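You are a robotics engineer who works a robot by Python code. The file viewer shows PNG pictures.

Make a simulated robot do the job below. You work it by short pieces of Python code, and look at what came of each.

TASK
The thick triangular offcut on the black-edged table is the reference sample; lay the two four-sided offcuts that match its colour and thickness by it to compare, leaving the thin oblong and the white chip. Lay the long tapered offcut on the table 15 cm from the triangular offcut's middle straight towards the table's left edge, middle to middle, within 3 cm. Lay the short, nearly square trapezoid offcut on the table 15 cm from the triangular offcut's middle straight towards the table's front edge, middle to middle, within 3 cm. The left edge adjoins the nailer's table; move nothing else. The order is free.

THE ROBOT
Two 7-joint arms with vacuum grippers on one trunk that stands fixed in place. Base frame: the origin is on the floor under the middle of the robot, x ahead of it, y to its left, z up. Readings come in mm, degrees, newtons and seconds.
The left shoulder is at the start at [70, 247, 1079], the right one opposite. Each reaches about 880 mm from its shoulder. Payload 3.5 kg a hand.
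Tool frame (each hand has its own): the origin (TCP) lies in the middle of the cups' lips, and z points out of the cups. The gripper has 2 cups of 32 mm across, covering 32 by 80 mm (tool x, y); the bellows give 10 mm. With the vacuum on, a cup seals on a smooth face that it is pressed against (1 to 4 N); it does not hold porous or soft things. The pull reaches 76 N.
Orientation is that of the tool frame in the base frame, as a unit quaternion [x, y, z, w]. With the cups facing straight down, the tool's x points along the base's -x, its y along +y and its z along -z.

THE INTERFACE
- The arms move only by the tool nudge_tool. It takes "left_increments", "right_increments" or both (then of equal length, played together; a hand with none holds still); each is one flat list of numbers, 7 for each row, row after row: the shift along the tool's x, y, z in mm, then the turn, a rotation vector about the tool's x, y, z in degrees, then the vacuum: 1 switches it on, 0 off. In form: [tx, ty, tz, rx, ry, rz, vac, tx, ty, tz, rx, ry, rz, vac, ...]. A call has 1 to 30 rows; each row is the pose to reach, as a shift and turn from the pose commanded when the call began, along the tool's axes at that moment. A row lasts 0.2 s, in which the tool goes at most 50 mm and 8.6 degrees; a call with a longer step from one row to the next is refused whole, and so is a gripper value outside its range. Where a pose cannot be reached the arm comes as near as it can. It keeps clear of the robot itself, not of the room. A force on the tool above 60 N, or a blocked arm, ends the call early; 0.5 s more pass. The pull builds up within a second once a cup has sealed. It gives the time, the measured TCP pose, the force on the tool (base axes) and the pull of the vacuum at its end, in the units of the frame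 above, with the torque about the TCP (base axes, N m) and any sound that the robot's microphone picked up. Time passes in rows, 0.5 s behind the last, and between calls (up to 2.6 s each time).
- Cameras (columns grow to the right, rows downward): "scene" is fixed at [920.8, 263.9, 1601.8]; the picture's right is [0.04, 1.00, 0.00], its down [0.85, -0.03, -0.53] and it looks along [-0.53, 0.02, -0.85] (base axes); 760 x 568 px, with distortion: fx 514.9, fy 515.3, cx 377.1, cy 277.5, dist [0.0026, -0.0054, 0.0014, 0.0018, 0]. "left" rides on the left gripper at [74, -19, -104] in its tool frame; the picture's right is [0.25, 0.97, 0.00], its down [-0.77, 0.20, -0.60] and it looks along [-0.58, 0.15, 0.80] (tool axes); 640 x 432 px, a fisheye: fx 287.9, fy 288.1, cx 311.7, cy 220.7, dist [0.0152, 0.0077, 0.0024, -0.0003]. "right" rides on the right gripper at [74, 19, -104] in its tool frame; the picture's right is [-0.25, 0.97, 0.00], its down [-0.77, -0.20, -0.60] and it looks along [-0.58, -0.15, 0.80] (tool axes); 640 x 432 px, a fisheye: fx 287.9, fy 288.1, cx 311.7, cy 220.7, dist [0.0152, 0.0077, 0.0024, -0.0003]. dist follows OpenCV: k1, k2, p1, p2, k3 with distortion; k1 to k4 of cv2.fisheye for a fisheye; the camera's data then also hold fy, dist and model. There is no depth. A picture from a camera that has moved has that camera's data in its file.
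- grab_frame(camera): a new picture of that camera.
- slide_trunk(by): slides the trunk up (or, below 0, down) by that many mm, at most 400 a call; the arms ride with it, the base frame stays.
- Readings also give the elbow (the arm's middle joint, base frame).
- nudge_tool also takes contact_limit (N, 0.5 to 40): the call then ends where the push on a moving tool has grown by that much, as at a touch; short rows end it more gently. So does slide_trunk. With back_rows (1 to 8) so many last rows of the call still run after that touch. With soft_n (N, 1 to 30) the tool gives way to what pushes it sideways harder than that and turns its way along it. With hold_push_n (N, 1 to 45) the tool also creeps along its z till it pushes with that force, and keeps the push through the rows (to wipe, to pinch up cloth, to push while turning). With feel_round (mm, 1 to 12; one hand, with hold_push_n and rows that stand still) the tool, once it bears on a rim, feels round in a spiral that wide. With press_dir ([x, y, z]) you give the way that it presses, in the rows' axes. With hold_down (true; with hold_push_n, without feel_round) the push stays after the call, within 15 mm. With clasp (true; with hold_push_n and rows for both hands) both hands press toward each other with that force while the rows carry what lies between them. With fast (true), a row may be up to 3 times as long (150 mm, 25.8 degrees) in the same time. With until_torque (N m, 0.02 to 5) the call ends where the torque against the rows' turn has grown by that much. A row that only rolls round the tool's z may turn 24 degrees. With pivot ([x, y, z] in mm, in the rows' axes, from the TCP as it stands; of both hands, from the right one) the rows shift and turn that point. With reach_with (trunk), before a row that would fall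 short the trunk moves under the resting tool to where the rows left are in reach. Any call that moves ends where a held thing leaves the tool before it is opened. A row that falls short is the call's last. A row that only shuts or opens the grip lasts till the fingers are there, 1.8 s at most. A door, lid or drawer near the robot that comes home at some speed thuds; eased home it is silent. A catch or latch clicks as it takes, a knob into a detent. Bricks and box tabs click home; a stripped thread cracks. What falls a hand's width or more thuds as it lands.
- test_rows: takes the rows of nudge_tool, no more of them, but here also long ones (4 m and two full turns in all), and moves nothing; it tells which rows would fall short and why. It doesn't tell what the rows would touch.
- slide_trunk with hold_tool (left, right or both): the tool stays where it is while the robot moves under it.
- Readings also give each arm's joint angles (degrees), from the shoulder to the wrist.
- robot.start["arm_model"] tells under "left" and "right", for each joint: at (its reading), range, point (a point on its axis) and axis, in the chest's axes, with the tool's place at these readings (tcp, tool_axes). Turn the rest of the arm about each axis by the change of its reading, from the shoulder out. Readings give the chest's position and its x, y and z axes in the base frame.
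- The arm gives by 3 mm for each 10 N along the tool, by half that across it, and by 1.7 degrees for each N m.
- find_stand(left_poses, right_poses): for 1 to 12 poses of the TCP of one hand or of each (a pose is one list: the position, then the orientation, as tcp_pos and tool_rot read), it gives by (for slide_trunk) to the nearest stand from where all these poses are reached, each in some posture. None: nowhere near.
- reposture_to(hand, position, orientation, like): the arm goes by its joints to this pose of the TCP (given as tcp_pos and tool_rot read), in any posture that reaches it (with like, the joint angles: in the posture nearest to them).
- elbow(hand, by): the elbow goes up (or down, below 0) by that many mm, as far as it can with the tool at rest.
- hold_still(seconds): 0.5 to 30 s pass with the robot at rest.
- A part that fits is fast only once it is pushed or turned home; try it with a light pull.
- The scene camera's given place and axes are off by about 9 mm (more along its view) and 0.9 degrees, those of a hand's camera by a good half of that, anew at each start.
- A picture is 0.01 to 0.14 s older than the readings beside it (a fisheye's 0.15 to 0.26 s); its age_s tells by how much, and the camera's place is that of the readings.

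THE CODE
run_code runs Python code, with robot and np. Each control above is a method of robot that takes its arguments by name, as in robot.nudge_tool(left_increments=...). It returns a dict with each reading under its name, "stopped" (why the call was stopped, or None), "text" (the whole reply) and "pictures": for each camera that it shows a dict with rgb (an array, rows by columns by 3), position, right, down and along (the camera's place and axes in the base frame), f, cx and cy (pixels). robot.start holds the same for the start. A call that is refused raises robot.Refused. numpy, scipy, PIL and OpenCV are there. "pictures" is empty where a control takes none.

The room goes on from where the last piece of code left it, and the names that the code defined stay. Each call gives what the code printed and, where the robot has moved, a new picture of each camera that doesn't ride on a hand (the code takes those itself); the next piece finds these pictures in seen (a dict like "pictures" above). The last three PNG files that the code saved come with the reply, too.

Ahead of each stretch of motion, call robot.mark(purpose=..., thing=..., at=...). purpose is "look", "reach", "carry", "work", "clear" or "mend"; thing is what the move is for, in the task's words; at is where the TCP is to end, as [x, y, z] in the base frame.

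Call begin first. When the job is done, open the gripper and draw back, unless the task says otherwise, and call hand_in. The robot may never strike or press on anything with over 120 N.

Request:
begin()

```text
The code runs in /workdir/runs/start0.
clock: 0.0
left_tcp_pos: [388.8, 502.0, 1038.4]
left_tool_rot: [0.0, 1.0, 0.0, 0.001]
left_wrist_force: [0.3, -0.7, -0.6]
left_wrist_torque: [-0.01, 0.0, -0.02]
left_pull: 0.1
left_joint angles: [143.6, -5.4, -70.7, 109.9, -56.3, -45.3, -19.2]
left_elbow: [289.9, 241.0, 1361.5]
right_tcp_pos: [457.9, 34.7, 1084.4]
right_tool_rot: [0.0, 1.0, 0.0, 0.001]
right_wrist_force: [0.0, 0.0, -0.5]
right_wrist_torque: [0.0, 0.0, 0.0]
right_pull: 0.1
right_joint angles: [144.1, -2.8, 64.9, 88.0, 63.3, -54.9, 1.8]
right_elbow: [289.2, -202.5, 1357.0]
trunk travel left (down, up): [-575.0, 265.0]
chest position: [-0.4, -1.0, 1078.8]
chest axes: [[1.0, 0.0004, -0.0001], [-0.0004, 1.0, -0.0002], [0.0001, 0.0002, 1.0]]
at 0 s; pictures: scene
```

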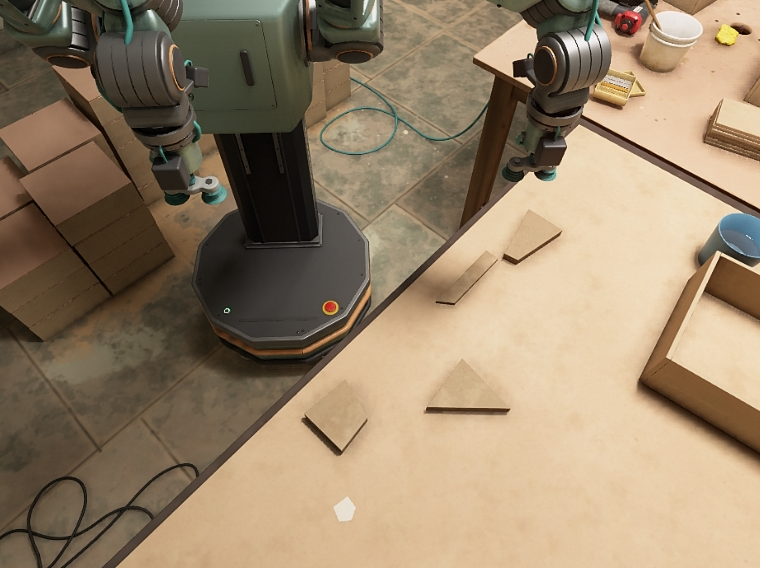

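```python
from PIL import Image
import cv2
print(robot.start.keys())
P={}
for c in ['scene','left','right']:
    r=robot.grab_frame(camera=c)
    p=r['pictures'][c]; P[c]=p
    print(c,{k:v for k,v in p.items() if k!='rgb'})
    Image.fromarray(p['rgb']).resize((p['rgb'].shape[1]*2,p['rgb'].shape[0]*2),Image.LANCZOS).save(f'{c}0.png')
print(robot.start['arm_model'])
```

```text
dict_keys(['stopped', 'text', 'clock', 'left_tcp_pos', 'left_tool_rot', 'left_wrist_force', 'left_wrist_torque', 'left_pull', 'left_joint angles', 'left_elbow', 'right_tcp_pos', 'right_tool_rot', 'right_wrist_force', 'right_wrist_torque', 'right_pull', 'right_joint angles', 'right_elbow', 'trunk travel left (down, up)', 'chest position', 'chest axes', 'pictures', 'arm_model'])
scene {'position': array([ 920.8,  263.9, 1601.8]), 'right': array([0.0356, 0.9994, 0.    ]), 'down': array([ 0.8451, -0.0301, -0.5337]), 'along': array([-0.5334,  0.019 , -0.8457]), 'f': 514.9, 'cx': 377.1, 'cy': 277.5, 'fy': 515.3, 'dist': array([ 0.0026, -0.0054,  0.0014,  0.0018,  0.    ]), 'model': 'radial', 'age_s': 0.085}
left {'position': array([ 315.8,  482.5, 1143.3]), 'right': array([-2.549e-01,  9.669e-01, -2.000e-04]), 'down': array([0.7712, 0.2035, 0.6032]), 'along': array([ 0.5834,  0.1536, -0.7976]), 'f': 287.9, 'cx': 311.7, 'cy': 220.7, 'fy': 288.1, 'dist': array([ 0.0152,  0.0077,  0.0024, -0.0003]), 'model': 'fisheye', 'age_s': 0.171}
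right {'position': array([ 382.9,   53.7, 1188.1]), 'right': array([0.2527, 0.9675, 0.001 ]), 'down': array([ 0.7713, -0.2022,  0.6035]), 'along': array([ 0.5842, -0.1518, -0.7973]), 'f': 287.9, 'cx': 311.7, 'cy': 220.7, 'fy': 288.1, 'dist': array([ 0.0152,  0.0077,  0.0024, -0.0003]), 'model': 'fisheye', 'age_s': 0.214}
{'left': {'at': [143.62, -5.42, -70.66, 109.95, -56.26, -45.31, -19.21], 'range': [[-66.0, 170.0], [-23.0, 147.0], [-147.0, 147.0], [2.0, 144.0], [-84.0, 84.0], [-115.0, 115.0], [-172.0, 172.0]], 'point': [[69.9, 174.0, 0.1], [69.9, 246.5, 0.1], [133.1, 236.4, 86.0], [290.7, 242.0, 282.6], [336.7, 483.5, 204.7], [388.8, 501.7, 150.1], [388.8, 501.7, 95.1]], 'axis': [[0.0, -1.0, -0.0002], [-0.8052, -0.0001, 0.5931], [-0.5904, 0.0945, -0.8015], [-0.7412, 0.3297, 0.5848], [0.664, 0.2316, 0.711], [0.3294, -0.9442, -0.0001], [-0.0001, -0.0001, 1.0]], 'slides': [False, False, False, False, False, False, False], 'tcp': [388.8, 501.8, -39.9], 'tool_axes': [[-1.0, -0.0004, -0.0001], [-0.0004, 1.0, 0.0001], [0.0001, 0.0001, -1.0]]}, 'right': {'at': [144.06, -2.84, 64.87, 88.0, 63.34, -54.9, 1.84], 'range': [[-66.0, 170.0], [-23.0, 147.0], [-147.0, 147.0], [2.0, 144.0], [-84.0, 84.0], [-115.0, 115.0], [-172.0, 172.0]], 'point': [[69.9, -174.4, 0.1], [69.9, -246.9, 0.0], [132.7, -241.6, 86.7], [289.1, -201.1, 280.1], [393.4, 31.3, 239.7], [457.0, 33.4, 195.1], [457.0, 33.5, 140.1]], 'axis': [[0.0, -1.0, -0.0002], [0.8097, 0.0001, -0.5868], [0.5861, 0.0494, 0.8087], [-0.7454, 0.424, 0.5143], [-0.5747, -0.0178, -0.8182], [0.0326, -0.9995, -0.0011], [0.0001, 0.0011, -1.0]], 'slides': [False, False, False, False, False, False, False], 'tcp': [457.0, 33.6, 5.1], 'tool_axes': [[-1.0, -0.0004, -0.0001], [-0.0004, 1.0, 0.0011], [0.0001, 0.0011, -1.0]]}}
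at 0 s; pictures: scene0.png, left0.png, right0.png
```

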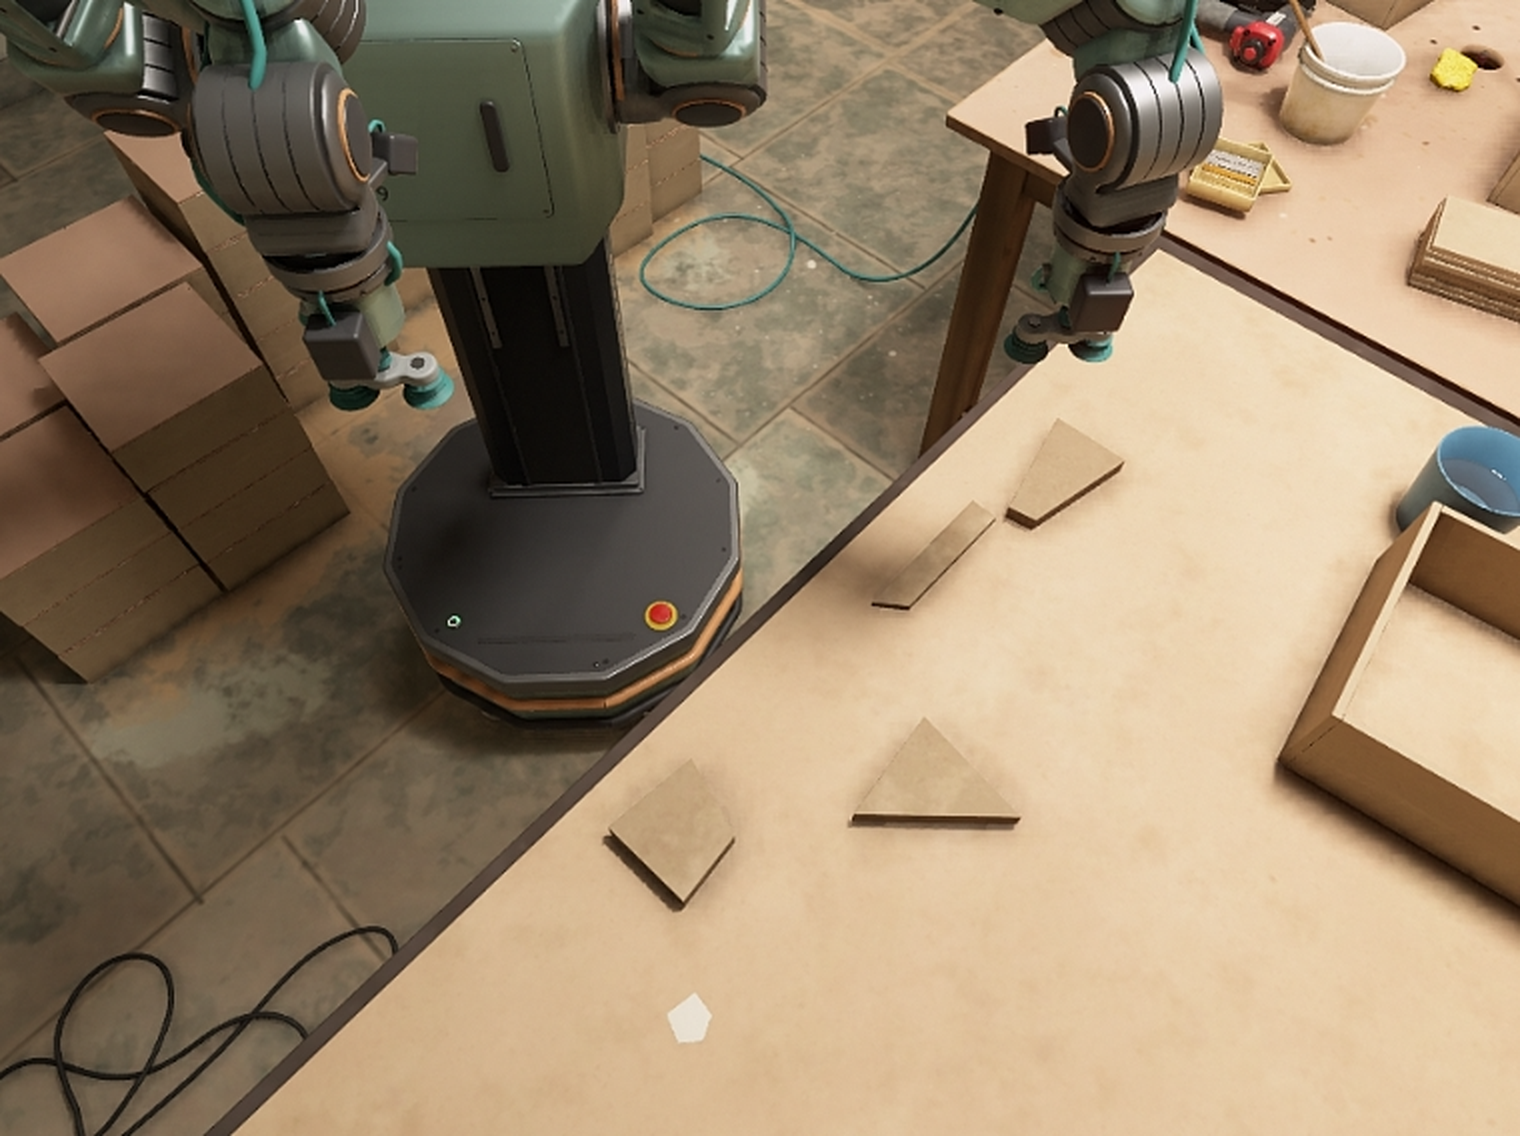

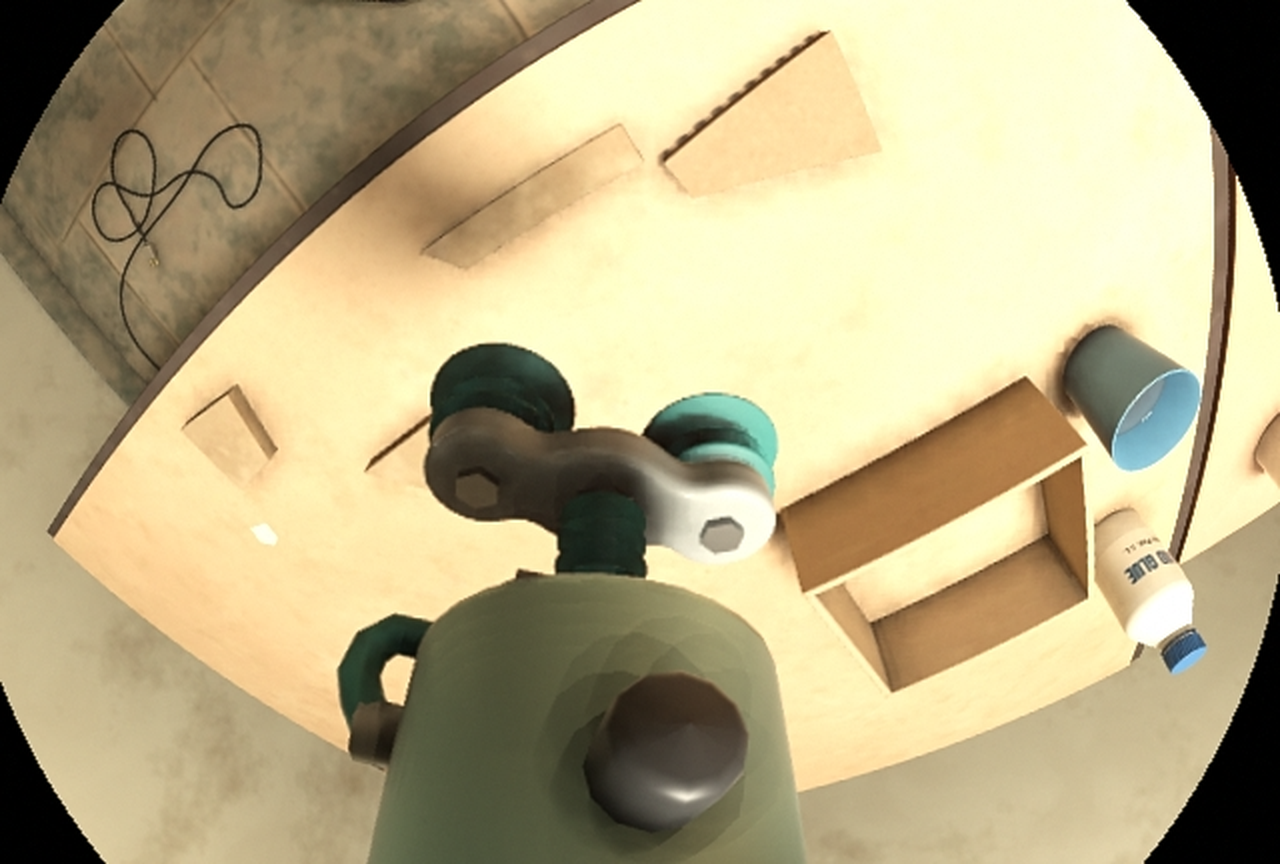

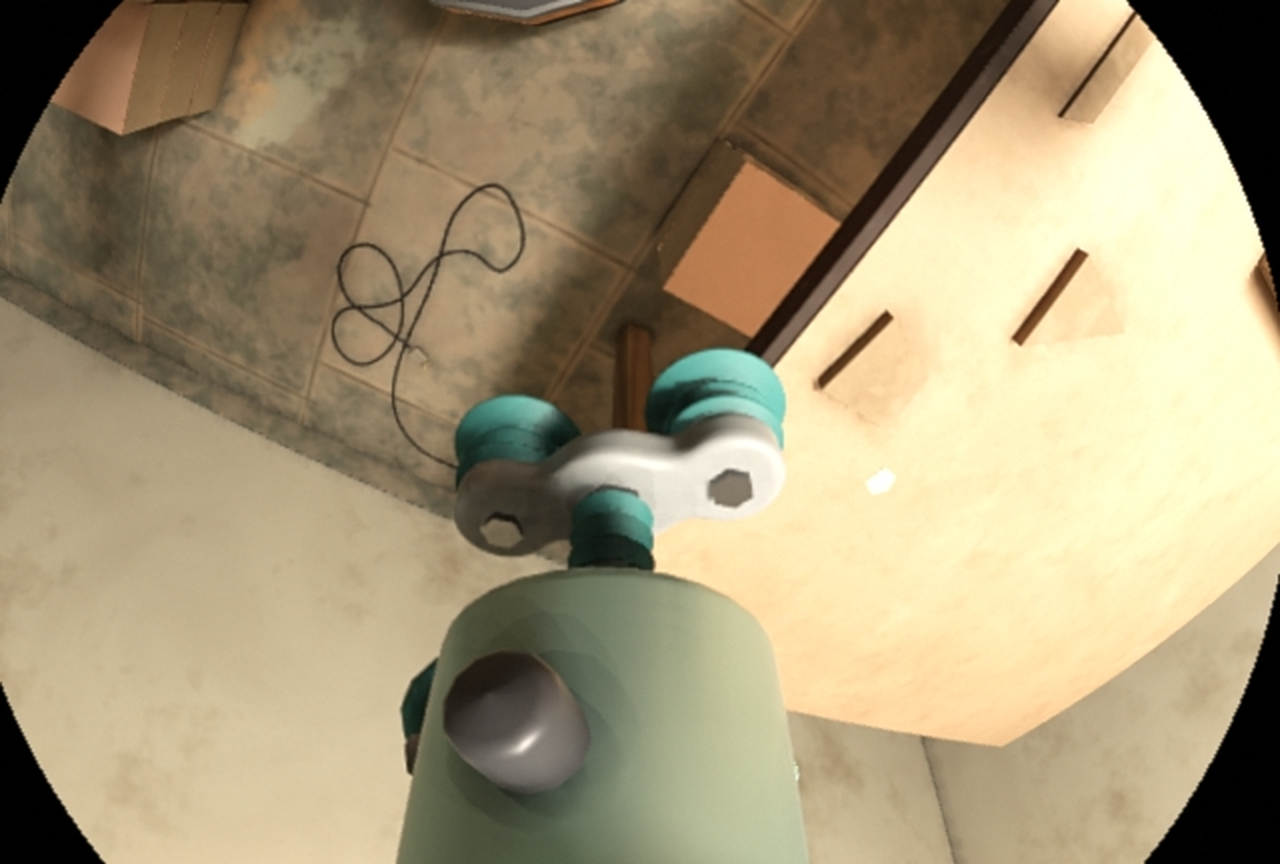

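```python
from PIL import ImageDraw
def crop(p,box,s,name,grid=10,gam=1.0):
    im=Image.fromarray((255*(p['rgb']/255.)**gam).astype(np.uint8)).crop(box).resize(((box[2]-box[0])*s,(box[3]-box[1])*s),Image.BICUBIC)
    d=ImageDraw.Draw(im)
    for x in range((box[0]//grid+1)*grid,box[2],grid):
        X=(x-box[0]+.5)*s; d.line([X,0,X,6],fill=(0,0,255)); d.text((X-8,8),str(x),fill=(0,0,255))
    for y in range((box[1]//grid+1)*grid,box[3],grid):
        Y=(y-box[1]+.5)*s; d.line([0,Y,6,Y],fill=(0,0,255)); d.text((8,Y-5),str(y),fill=(0,0,255))
    im.save(name)
crop(P['scene'],(420,195,580,315),8,'a.png')
crop(P['scene'],(290,345,520,465),6,'b.png')
crop(P['left'],(200,0,450,145),6,'c.png',gam=2)
```

```text
at 0 s; pictures: a.png, b.png, c.png
```

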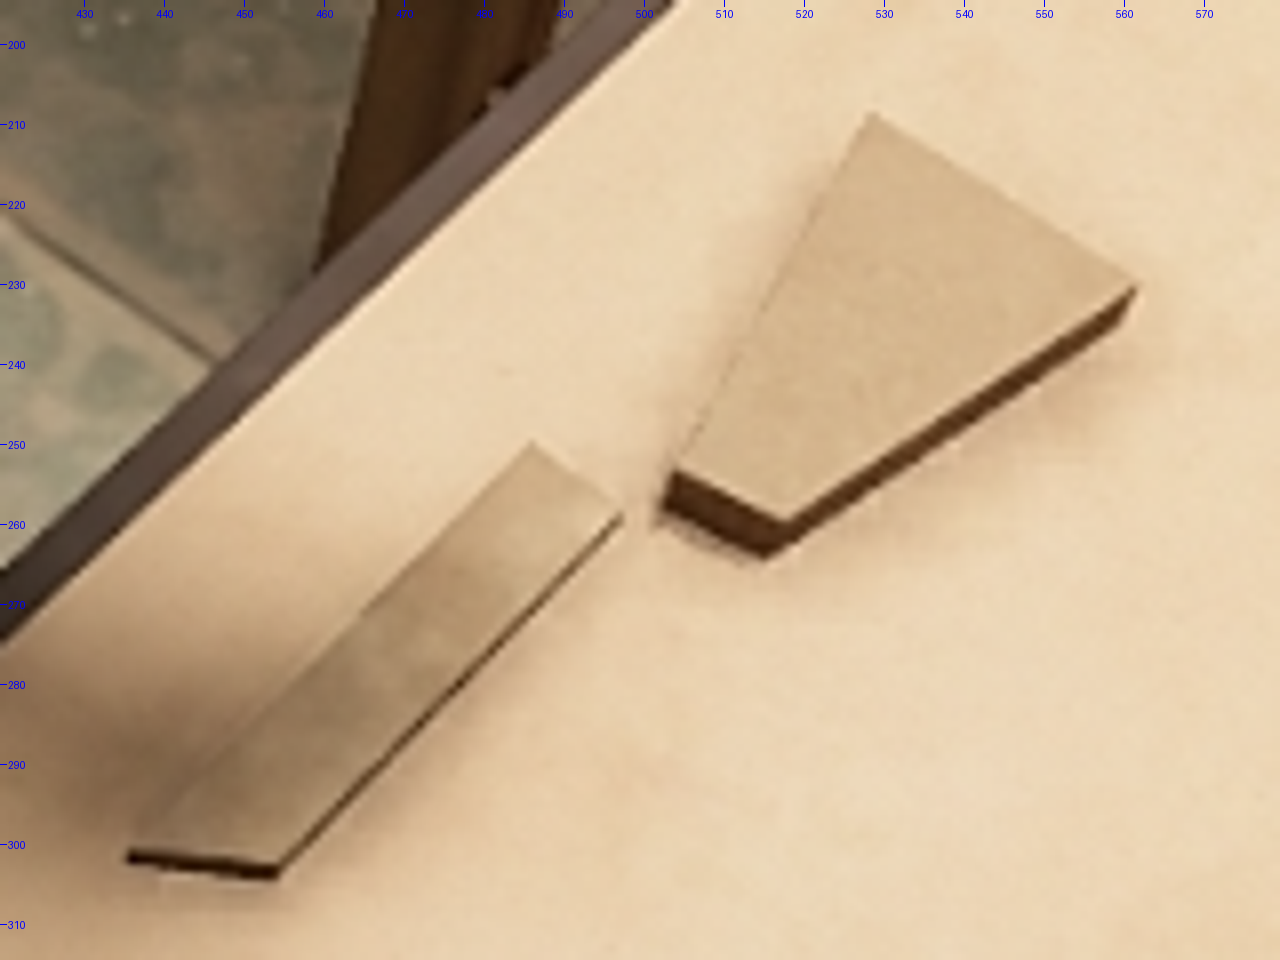

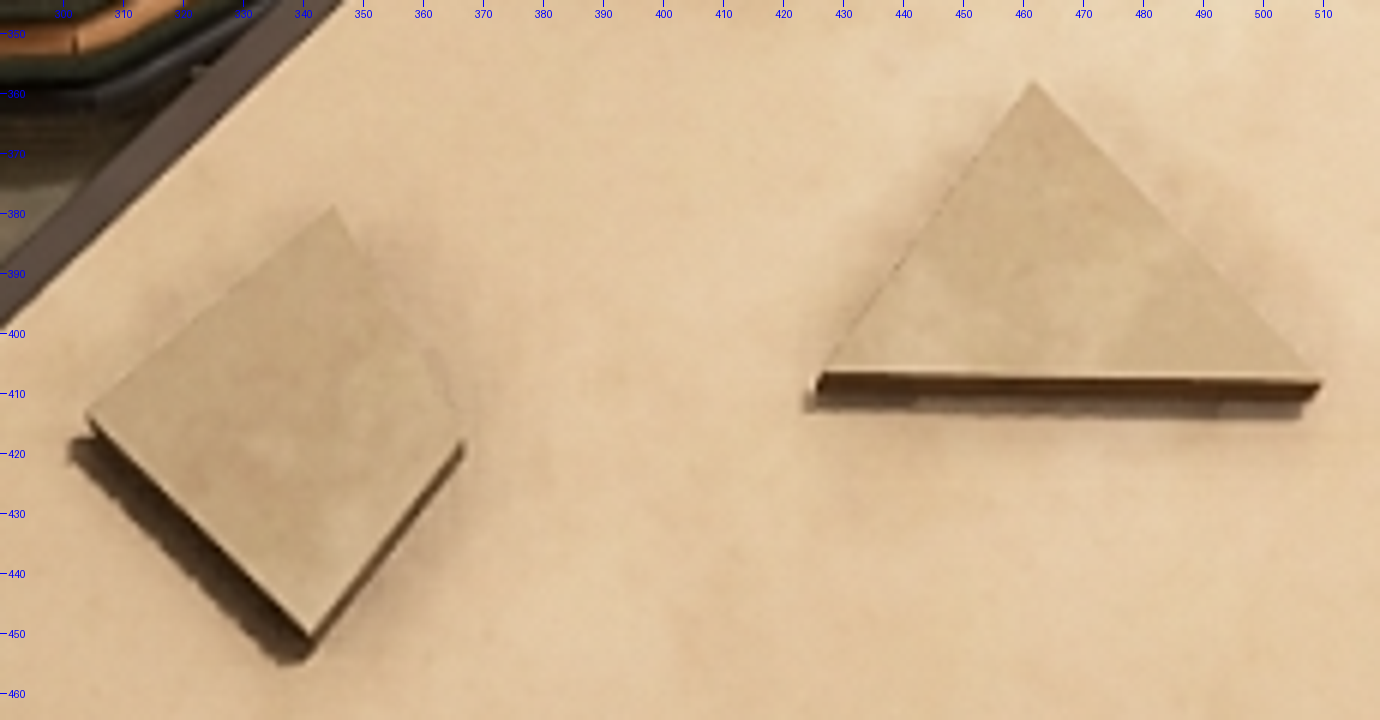

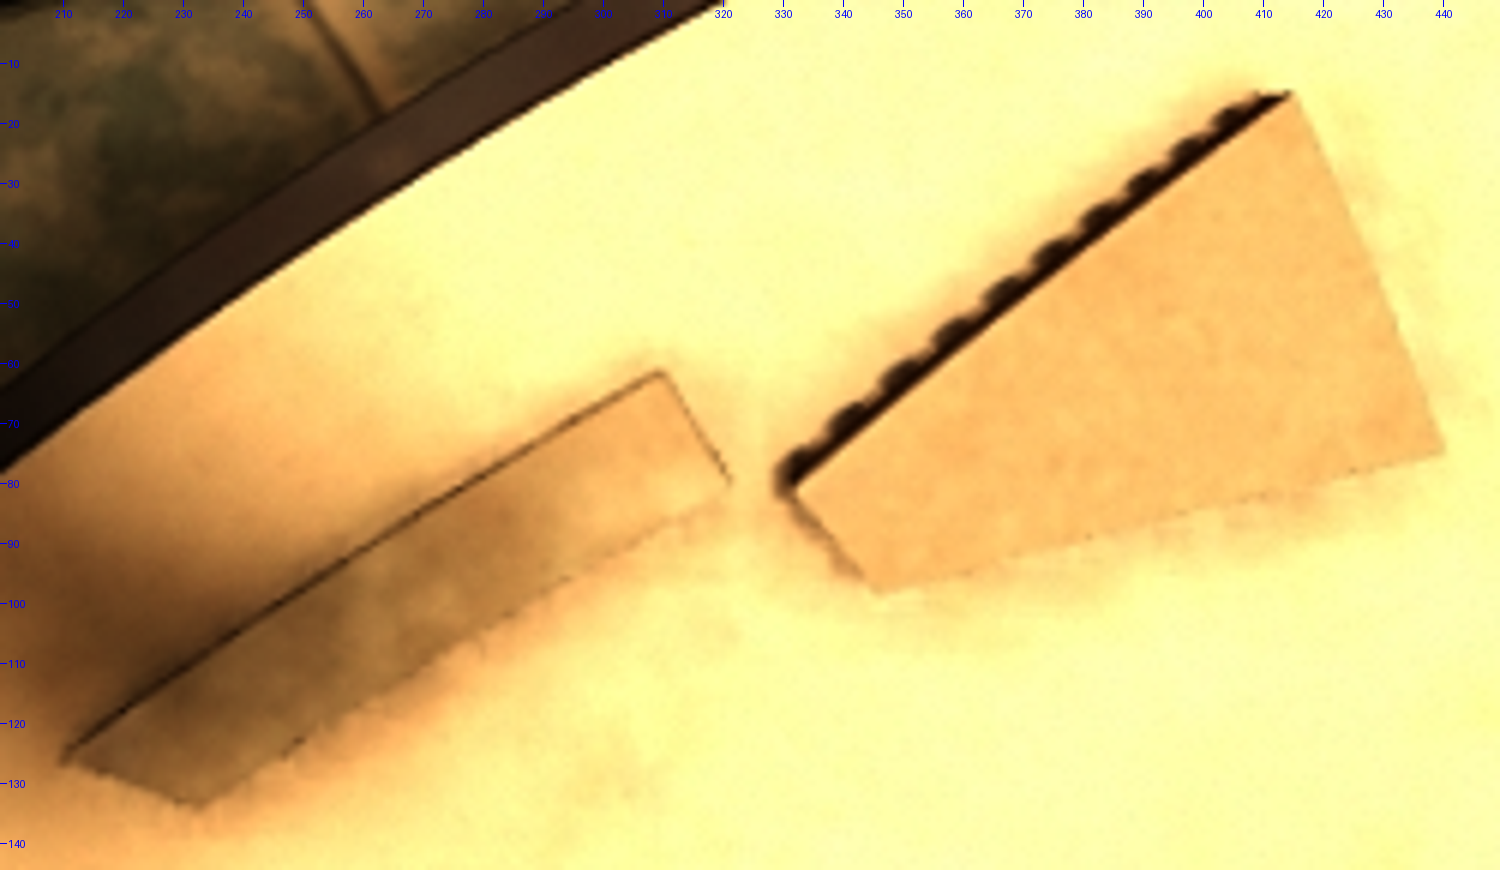

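```python
crop(P['right'],(390,110,580,260),7,'a.png',gam=2)
crop(P['left'],(75,175,225,285),9,'b.png',gam=2)
crop(P['right'],(500,0,600,80),10,'c.png',gam=1.5)
```

```text
at 0 s; pictures: a.png, b.png, c.png
```

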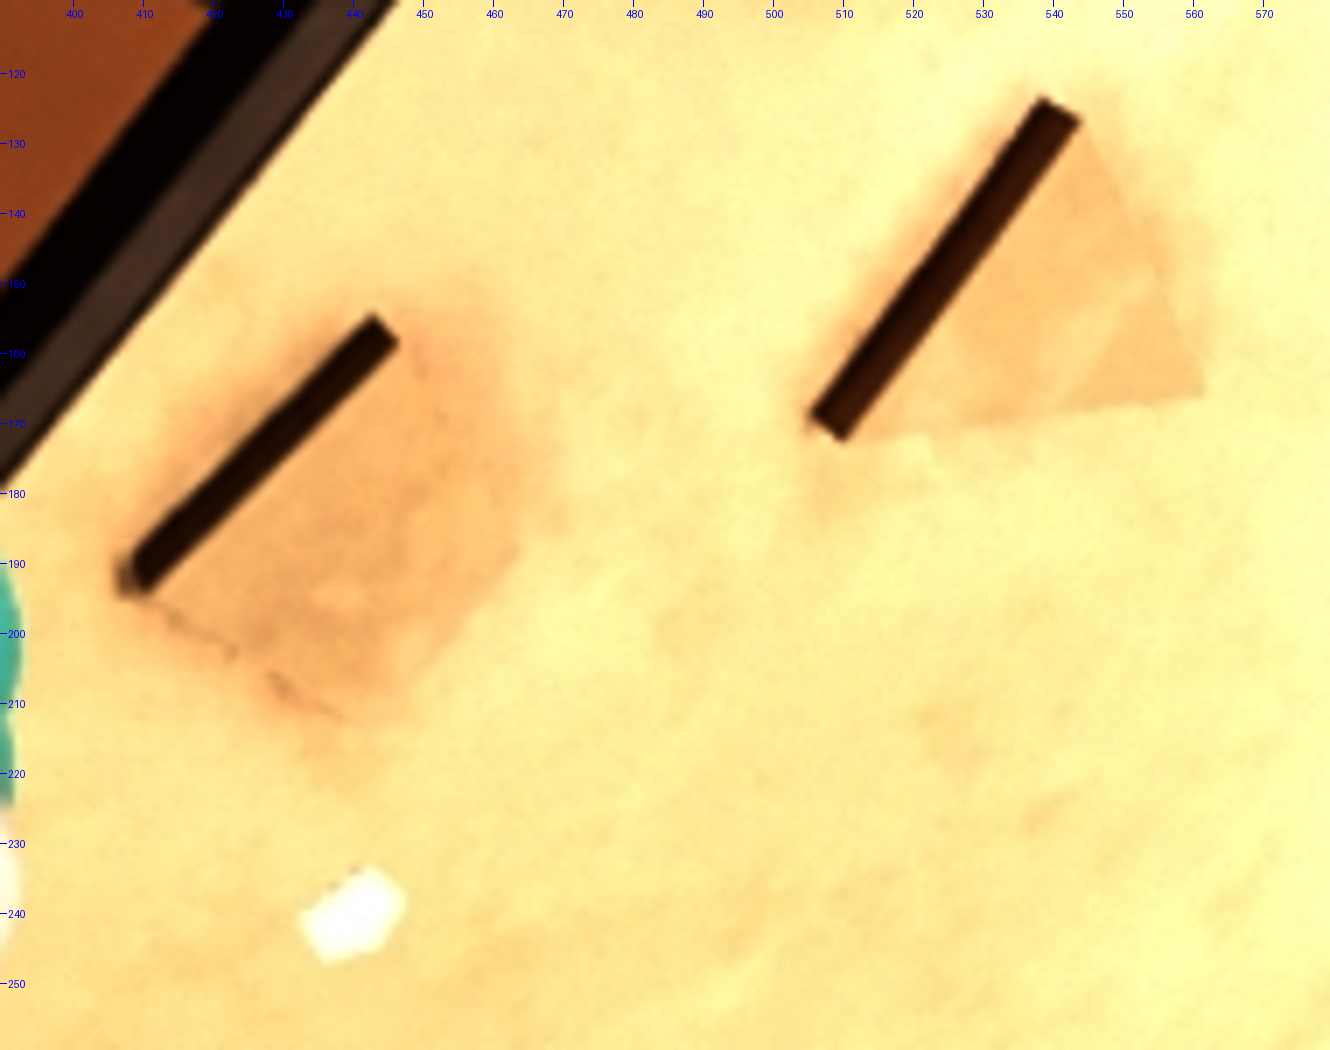

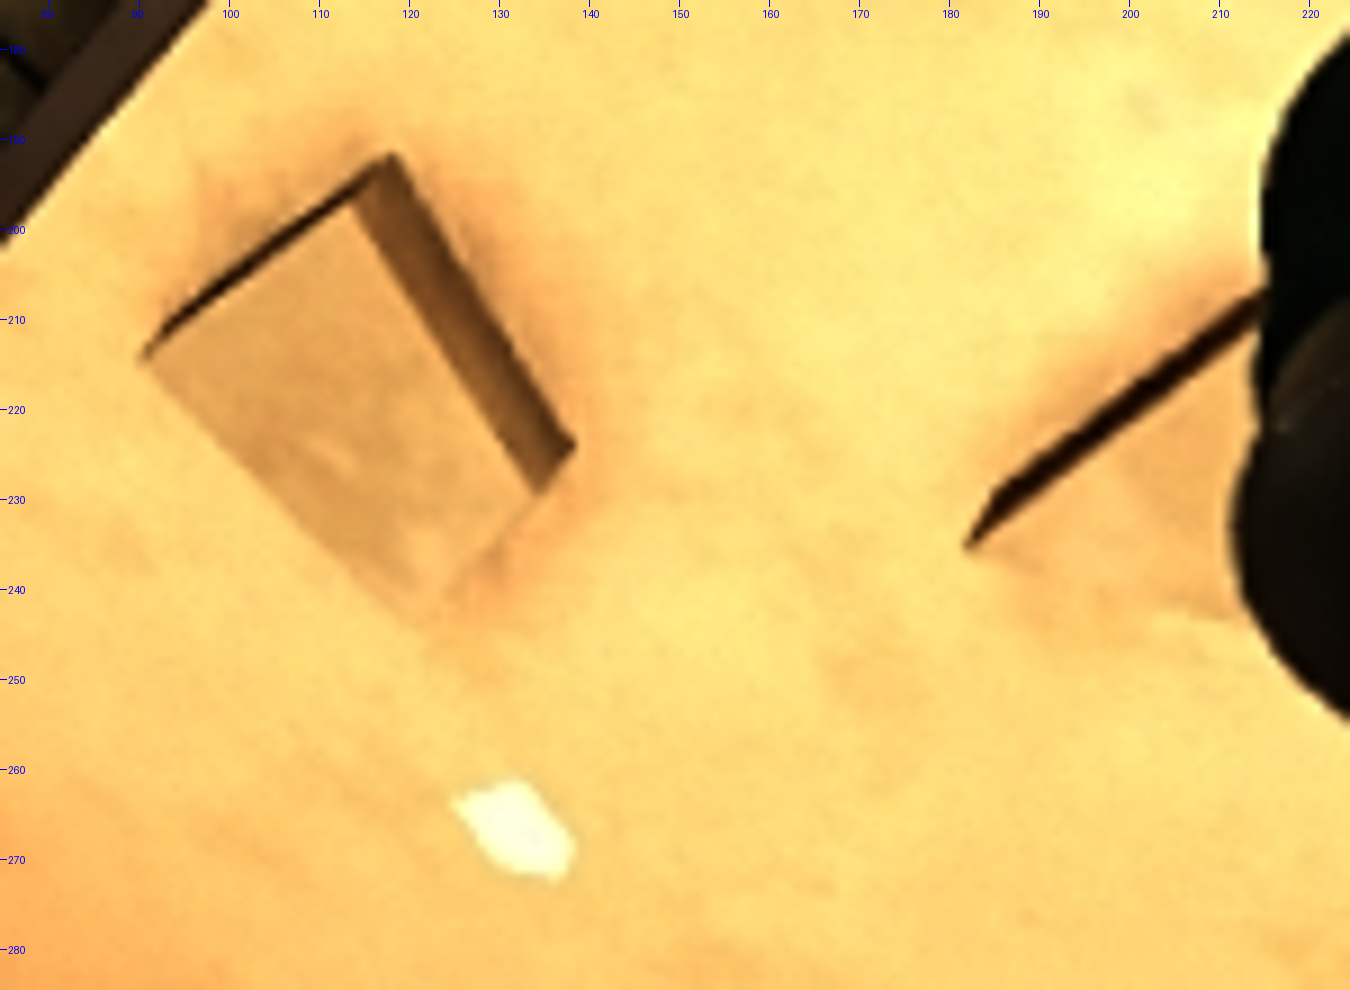

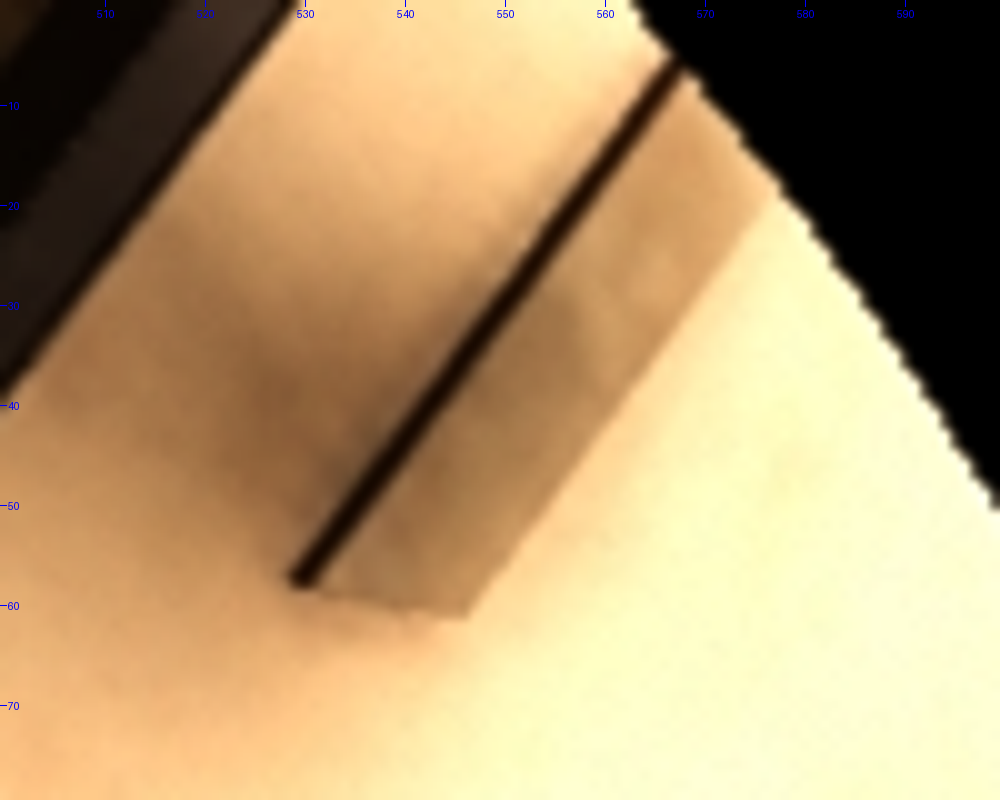

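```python
from scipy.spatial.transform import Rotation as Rot
from scipy.optimize import least_squares
def px(box,s,X,Y): return np.array([box[0]+X/s-.5,box[1]+Y/s-.5])
def camR(p):
    M=np.array([p['right'],p['down'],p['along']]).T
    u,_,vt=np.linalg.svd(M); return u@vt
def pose(p,d=None):
    R=camR(p); c=np.array(p['position'],float)
    if d is not None:
        c=c+R@d[:3]; R=R@Rot.from_rotvec(np.radians(d[3:])).as_matrix()
    return c,R
def Km(p): return np.array([[p['f'],0,p['cx']],[0,p['fy'],p['cy']],[0,0,1.]])
def proj(p,X,d=None):
    c,R=pose(p,d); Y=(np.atleast_2d(X)-c)@R
    if p['model']=='fisheye':
        r=np.hypot(Y[:,0],Y[:,1]); th=np.arctan2(r,Y[:,2]); k=p['dist']
        td=th*(1+k[0]*th**2+k[1]*th**4+k[2]*th**6+k[3]*th**8)
        return np.c_[p['cx']+p['f']*td*Y[:,0]/r,p['cy']+p['fy']*td*Y[:,1]/r]
    return cv2.projectPoints(Y.reshape(-1,1,3),np.zeros(3),np.zeros(3),Km(p),np.array(p['dist']))[0].reshape(-1,2)
def ray(p,uv,d=None):
    c,R=pose(p,d)
    if p['model']=='fisheye':
        x=(uv[0]-p['cx'])/p['f']; y=(uv[1]-p['cy'])/p['fy']; td=np.hypot(x,y); th=td;k=p['dist']
        for _ in range(20): th=td/(1+k[0]*th**2+k[1]*th**4+k[2]*th**6+k[3]*th**8)
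        v=np.array([np.sin(th)*x/td,np.sin(th)*y/td,np.cos(th)])
    else:
        q=cv2.undistortPoints(np.array(uv,float).reshape(1,1,2),Km(p),np.array(p['dist'])).ravel(); v=np.r_[q,1]
    return c,R@v/np.linalg.norm(v)
def onz(p,uv,z,d=None):
    c,v=ray(p,uv,d); return c+v*(z-c[2])/v[2]
obs=[]
def add(cam,box,s,**k):
    for n,(X,Y) in k.items(): obs.append((cam,n,px(box,s,X,Y)))
add('scene',(420,195),8,T1=(872,112),T2=(1137,285),T3=(786,521),T4=(675,468),T3b=(767,559),T4b=(660,508),O1=(531,440),O2=(622,511),O3=(278,866),O4=(128,848))
add('scene',(290,345),6,S1=(334,204),S2=(465,438),S3=(311,636),S4=(87,414),R1=(1033,80),R2=(1323,381),R3=(822,371))
add('left',(200,0),6,T4=(794,487),T1=(1294,92),T2=(1446,452),T3=(877,595),O1=(661,372),O2=(733,490),O3=(199,811),O4=(62,763))
add('right',(390,110),7,S1=(400,343),S4=(148,596),S2=(520,550),S1b=(374,314),R1=(1082,121),R3=(843,443),R2=(1207,396),R1b=(1042,96),R3b=(808,414),C=(353,915))
add('left',(75,175),9,S1=(352,205),S4=(140,359),S2=(540,495),S3=(418,627),S1b=(394,153),S2b=(577,446),R3=(966,548),C=(517,829))
add('right',(500,0),10,O4=(308,590),O3=(467,618))
add('scene',(0,0),2,C=(690,1019))
names=sorted({n.rstrip('b') for _,n,_ in obs}); cams=['scene','left','right']
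def unpack(x):
    D={c:x[6*i:6*i+6] for i,c in enumerate(cams)}
    zt,th,to=x[18:21]; pts={}
    for i,n in enumerate(names):
        xy=x[21+2*i:23+2*i]
        pts[n]=np.r_[xy,zt+(th if n[0] in 'TSR' else to if n[0]=='O' else 1)]; pts[n+'b']=np.r_[xy,zt]
    return D,pts,zt,th,to
def res(x):
    D,pts,*_=unpack(x); r=[]
    for c,n,uv in obs: r+=list((proj(P[c],pts[n],D[c])[0]-uv)/0.5)
    for c in cams:
        k=1 if c=='scene' else .55
        r+=list(D[c]/(k*np.array([4.5,4.5,7,.55,.55,.55])))
    return np.array(r)
x0=np.r_[np.zeros(18),850,12,4,np.concatenate([onz(P['scene'],[uv for c,m,uv in obs if m==n and c=='scene'][0],860)[:2] for n in names])]
s=least_squares(res,x0); D,pts,zt,th,to=unpack(s.x)
np.set_printoptions(precision=1,suppress=True)
sd=np.sqrt(np.diag(np.linalg.inv(s.jac.T@s.jac)))
print(zt,th,to,sd[18:25],s.cost); print(D)
for n in names: print(n,pts[n])
print(np.abs(s.fun[:2*len(obs)]).max()*.5)
def cen(Q):
    Q=np.array(Q)[:,:2]; x,y=Q.T; a=x*np.roll(y,-1)-np.roll(x,-1)*y
    return np.array([((x+np.roll(x,-1))*a).sum(),((y+np.roll(y,-1))*a).sum()])/(3*a.sum())
poly={k:np.array([pts[n][:2] for n in names if n[0]==k]) for k in 'TSRO'}
for k,Q in poly.items(): print(k,cen(Q),Q.mean(0),np.linalg.norm(Q-np.roll(Q,-1,0),axis=1))
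# edges: dark -> light
g=P['scene']['rgb'].astype(float).mean(2)
def edge(cols,f):
    out=[]
    for u in cols:
        v0=int(f(u)); col=g[v0-8:v0+9,u]; dd=np.diff(col); i=np.argmax(dd); w=np.clip(dd[max(i-1,0):i+2],0,None); 
        v=v0-8+(np.arange(max(i-1,0),max(i-1,0)+len(w))*w).sum()/w.sum()+.5
        out.append(onz(P['scene'],(u,v),zt,D['scene'])[:2])
    return np.array(out)
E1=edge(range(130,510,10),lambda u:np.interp(u,[118,290,420,504],[567,399,275,196]))
E2=edge(range(595,755,8),lambda u:np.interp(u,[582,759],[124,214]))
for E in (E1,E2):
    m=E.mean(0); _,sv,vt=np.linalg.svd(E-m); print(m,vt[0]*100,np.degrees(np.arctan2(vt[0][1],vt[0][0])),np.abs((E-m)@vt[1]).max(), (cen(poly['R'])-m)@vt[1])
```

```text
781.9004510064049 16.590921229041705 7.968065025777762 [4.1 0.6 0.9 4.  2.4 2.5 2.6] 13.102523932779027
{'scene': array([-5.2,  2. ,  2.9,  0.2,  0. ,  0.1]), 'left': array([ 1. , -0.7, -0. , -0.3, -0.2, -0.2]), 'right': array([ 0.8,  0.9, -1.5, -0.3,  0. , -0.2])}
C [799.  214.5 782.9]
O1 [351.  488.8 789.9]
O2 [371.1 508.3 789.9]
O3 [465.4 414.2 789.9]
O4 [460.2 381.  789.9]
R1 [576.5 412.6 798.5]
R2 [664.4 478.  798.5]
R3 [657.  345.7 798.5]
S1 [606.6 217.5 798.5]
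S2 [670.6 251.1 798.5]
S3 [719.8 211.2 798.5]
S4 [661.1 152.3 798.5]
T1 [258.8 587.  798.5]
T2 [314.7 642.4 798.5]
T3 [382.2 541.8 798.5]
T4 [365.8 519.3 798.5]
0.65522885545505
T [323.3 579.2] [330.4 572.6] [ 78.7 121.1  27.9 126.6]
S [663.7 206. ] [664.5 208. ] [72.3 63.4 83.1 85.1]
R [632.6 412.1] [632.6 412.1] [109.6 132.5 104.7]
O [411.6 448. ] [411.9 448.1] [ 28.  133.3  33.6 153.4]
[570.4 187. ] [-70.8  70.7] 135.0425949841981 0.16345384166091764 203.29242129490052
[156.2 916.6] [70.4 71. ] 45.22135329447294 17.829411993114228 693.5473095843624
at 0 s; pictures: none, as the robot has not moved
```

```python
from scipy.optimize import minimize
def margin(Q,c,ang):
    Q=np.array(Q); a=np.array([np.cos(np.radians(ang)),np.sin(np.radians(ang))]); m=[]; cc=Q.mean(0)
    for i in range(len(Q)):
        e=Q[(i+1)%len(Q)]-Q[i]; n=np.array([-e[1],e[0]])/np.linalg.norm(e); n*=np.sign(n@(cc-Q[i]))
        for sg in(-1,1): m.append(n@(c+sg*24*a-Q[i])-16)
    return min(m)
def best(Q,ang):
    r=minimize(lambda c:-margin(Q,c,ang),cen(Q),method='Nelder-Mead'); return r.x,-r.fun
for k,angs in (('T',range(120,155,4)),('S',range(60,200,8))):
    for a in angs: print(k,a,*best(poly[k],a))
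left_dir=np.array([-.7076,.7066]); front_dir=np.array([-.7066,-.7076])
cR=cen(poly['R']); goalT=cR+150*left_dir; goalS=cR+150*front_dir; print(goalT,goalS)
def Rd(ang): # cups down, tool y at heading ang
    return Rot.from_euler('z',ang-90,degrees=True)*Rot.from_quat([0,1,0,0])
cur={'p':np.array(robot.start['left_tcp_pos'],float),'R':Rot.from_quat(robot.start['left_tool_rot'])}
def rows(poses,vac):
    out=[]
    for i,(p,R) in enumerate(poses):
        v=vac[i] if hasattr(vac,'__len__') else vac
        out+=list(cur['R'].inv().apply(np.array(p)-cur['p']))+list(np.degrees((cur['R'].inv()*R).as_rotvec()))+[v]
    return [float(x) for x in out]
for a2 in (177,85):
    ps=[([321,581,860],Rd(136)),([321,581,795],Rd(136)),([524,520,840],Rd(136)),([524,520,795],Rd(136)),([664,206,860],Rd(a2)),([664,206,795],Rd(a2)),([526,306,840],Rd(a2)),([526,306,795],Rd(a2)),([450,380,1000],Rd(120))]
    print(robot.test_rows(left_increments=rows(ps,0))['text'])
```

```text
T 120 [323.2 586.2] 6.64457847368298
T 124 [324.4 585.2] 7.851785345048608
T 128 [323.3 583.9] 7.764812945256153
T 132 [322.2 582.6] 7.7175416891924264
T 136 [321.  581.4] 7.7101701385332895
T 140 [319.8 580.3] 7.742810055983558
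T 144 [318.5 579.2] 7.815238792690987
T 148 [317.2 578.4] 7.804251442037987
T 152 [316.  579.7] 6.562143313087468
S 60 [674.2 196.9] 0.10394293877913441
S 68 [671.2 199.4] 0.7927387998186575
S 76 [668.1 202.1] 1.8891197874438284
S 84 [664.9 204.2] 2.928419460976773
S 92 [661.4 202.2] 1.475582085779095
S 100 [658.  200.2] 0.3915719616700031
S 108 [654.7 198.4] -0.30244973186996305
S 116 [651.6 196.7] -0.5930236358669578
S 124 [648.7 195.2] -0.47449901840230346
S 132 [647.3 194.8] -0.18051982859122084
S 140 [649.7 197.2] -0.13728514943241166
S 148 [652.4 199.8] 0.3062035019314706
S 156 [655.3 202.5] 1.1413419116266468
S 164 [658.3 205.2] 2.3518001107586173
S 172 [661.4 208. ] 3.9140687794801785
S 180 [664.6 209.5] 4.950442228155612
S 188 [667.5 206.3] 3.160358087595032
S 196 [670.3 203.2] 1.7317849986893101
[526.5 518.1] [526.7 306. ]
every row is in reach
every row is in reach
at 0 s; pictures: scene
```

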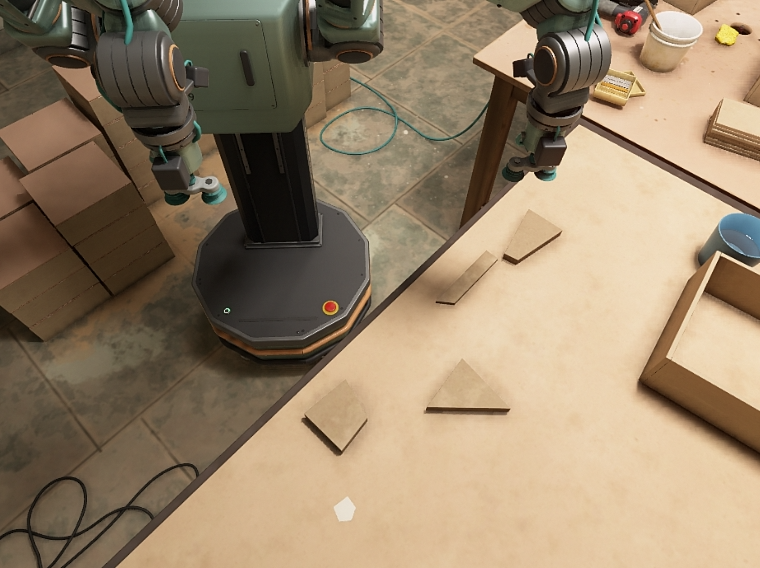

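```python
from scipy.spatial.transform import Slerp
def bez(C,t):
    C=[np.array(c,float) for c in C]
    while len(C)>1: C=[(1-t)*a+t*b for a,b in zip(C,C[1:])]
    return C[0]
def path(ctrl,R1,step=38,rstep=7,rwin=(0,1),nmin=3):
    C=[cur['p']]+list(ctrl); T=np.linspace(0,1,400); X=np.array([bez(C,t) for t in T])
    L=np.r_[0,np.cumsum(np.linalg.norm(np.diff(X,axis=0),axis=1))]
    sl=Slerp([0,1],Rot.concatenate([cur['R'],R1]))
    for n in range(nmin,31):
        u=np.arange(n+1)/n; e=0.25*u+0.75*(1-np.cos(np.pi*u))/2
        ps=np.array([np.interp(e*L[-1],L,X[:,k]) for k in range(3)]).T
        Rs=sl(np.clip((e-rwin[0])/(rwin[1]-rwin[0]),0,1))
        if np.linalg.norm(np.diff(ps,axis=0),axis=1).max()<=step and np.degrees((Rs[:-1].inv()*Rs[1:]).magnitude()).max()<=rstep: break
    return [(ps[i],Rs[i]) for i in range(1,n+1)]
def show(r):
    for k in ('clock','stopped','left_tcp_pos','left_tool_rot','left_wrist_force','left_wrist_torque','left_pull','left_joint angles','left_elbow'): print(k,r.get(k))
def go(poses,vac,**k):
    r=robot.nudge_tool(left_increments=rows(poses,vac),**k)
    if r['stopped']: cur['p']=np.array(r['left_tcp_pos'],float); cur['R']=poses[-1][1]
    else: cur['p']=np.array(poses[-1][0],float); cur['R']=poses[-1][1]
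    print(r['text']); return r
robot.mark(purpose='reach',thing='long tapered offcut',at=[322,582,798])
r=go(path([[335,566,960],[322,582,920],[322,582,850]],Rd(133),rwin=(0,.9)),0)
P['l1']=robot.grab_frame(camera='left')['pictures']['left']
def over(p,name,polys,d=None,s=2,gam=1.5):
    im=Image.fromarray((255*(p['rgb']/255.)**gam).astype(np.uint8)).resize((p['rgb'].shape[1]*s,p['rgb'].shape[0]*s),Image.BICUBIC); dr=ImageDraw.Draw(im)
    for Q in polys:
        for u in proj(p,Q,d):
            x,y=(u+.5)*s; dr.ellipse([x-3,y-3,x+3,y+3],outline=(0,0,255))
    im.save(name)
over(P['l1'],'a.png',[np.array([pts[n] for n in names])],D['left'])
```

```text
clock: 2.5
left_tcp_pos: [320.8, 580.4, 851.2]
left_tool_rot: [-0.366, 0.931, -0.001, -0.001]
left_wrist_force: [0.4, -0.1, -0.4]
left_wrist_torque: [0.03, 0.01, -0.06]
left_pull: 0.0
left_joint angles: [128.8, 15.8, -64.8, 114.2, -42.6, -20.7, 2.8]
left_elbow: [342.5, 372.0, 1282.3]
right_tcp_pos: [458.0, 35.0, 1084.3]
right_tool_rot: [0.0, 1.0, 0.0, 0.001]
right_wrist_force: [-0.4, 0.2, 0.2]
right_wrist_torque: [0.0, -0.01, -0.01]
right_pull: 0.0
right_joint angles: [144.0, -2.9, 64.9, 87.9, 63.3, -54.9, 1.8]
right_elbow: [289.2, -202.5, 1357.0]
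left joints allow a turn about the tool's z of: [180.0, -180.0]
trunk travel left (down, up): [-575.0, 265.0]
chest position: [-0.5, -0.8, 1078.8]
chest axes: [[1.0, 0.0, -0.0001], [0.0, 1.0, -0.0004], [0.0001, 0.0004, 1.0]]
at 2 s; pictures: scene, a.png
```

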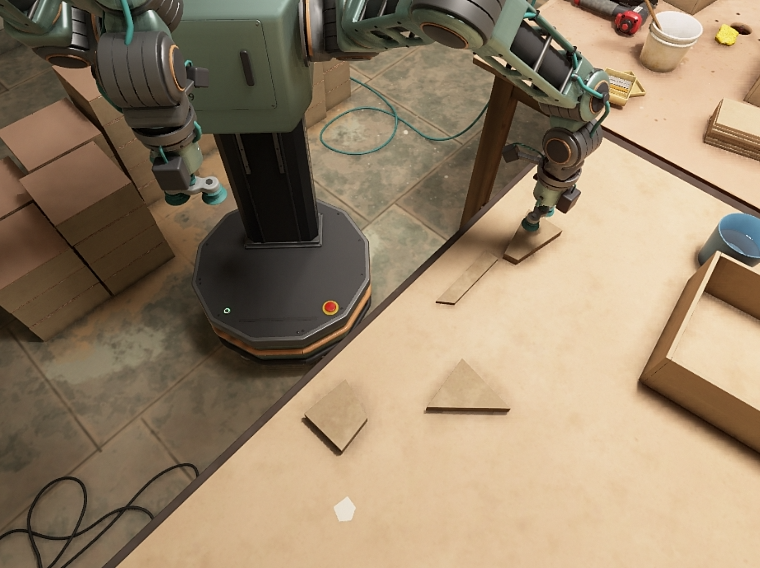

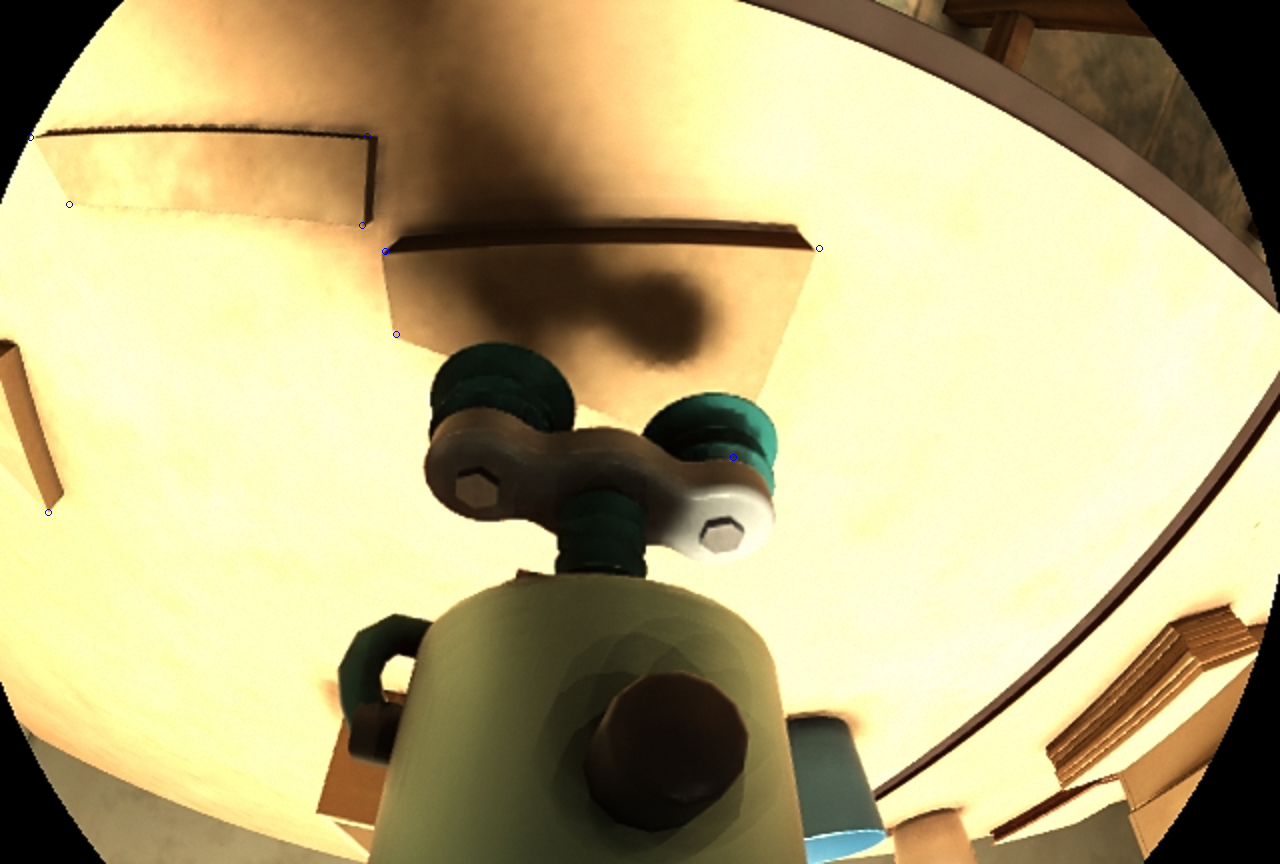

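```python
add('l1',(0,0),2,T4=(383,253),T1=(815,250),T3=(396,335),O1=(368,137),O2=(364,226),O4=(34,138),R2=(51,513),R2b=(64,494))
camof=lambda c:'scene' if c[0]=='s' else 'left' if c[0]=='l' else 'right'
extra=[]
def res(x):
    D,pts,zt,th,to=unpack(x); r=[]
    for c,n,uv in obs: r+=list((proj(P[c],pts[n],D[camof(c)])[0]-uv)/0.6)
    for c in cams:
        k=1 if c=='scene' else .55
        r+=list(D[c]/(k*np.array([4.5,4.5,7,.55,.55,.55])))
    for z in extra: r.append((zt+th-z)/1.)
    return np.array(r)
def refit():
    global s,D,pts,zt,th,to,poly
    s=least_squares(res,s.x); D,pts,zt,th,to=unpack(s.x)
    poly={k:np.array([pts[n][:2] for n in names if n[0]==k]) for k in 'TSRO'}
    print(zt,th,to,s.cost,D,np.abs(s.fun[:2*len(obs)]).max()*.6)
    for k,Q in poly.items(): print(k,cen(Q))
refit()
gT,m=best(poly['T'],133); print(gT,m,zt+th)
```

```text
779.5395964660454 16.590059037551494 7.359446592401644 12.81366028700697 {'scene': array([-4.9,  2. , -0. ,  0.1,  0. ,  0.1]), 'left': array([ 2.5, -0.2,  1. , -0.2, -0.2, -0.2]), 'right': array([ 0.2,  0.9, -0.6, -0.4,  0. , -0.2])} 0.6849923251373298
T [323.8 581.1]
S [665.5 205.9]
R [634.4 413.1]
O [412.2 449.2]
[322.3 584.3] 7.79213189364026 796.1296555035968
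at 2 s; pictures: none, as the robot has not moved
```

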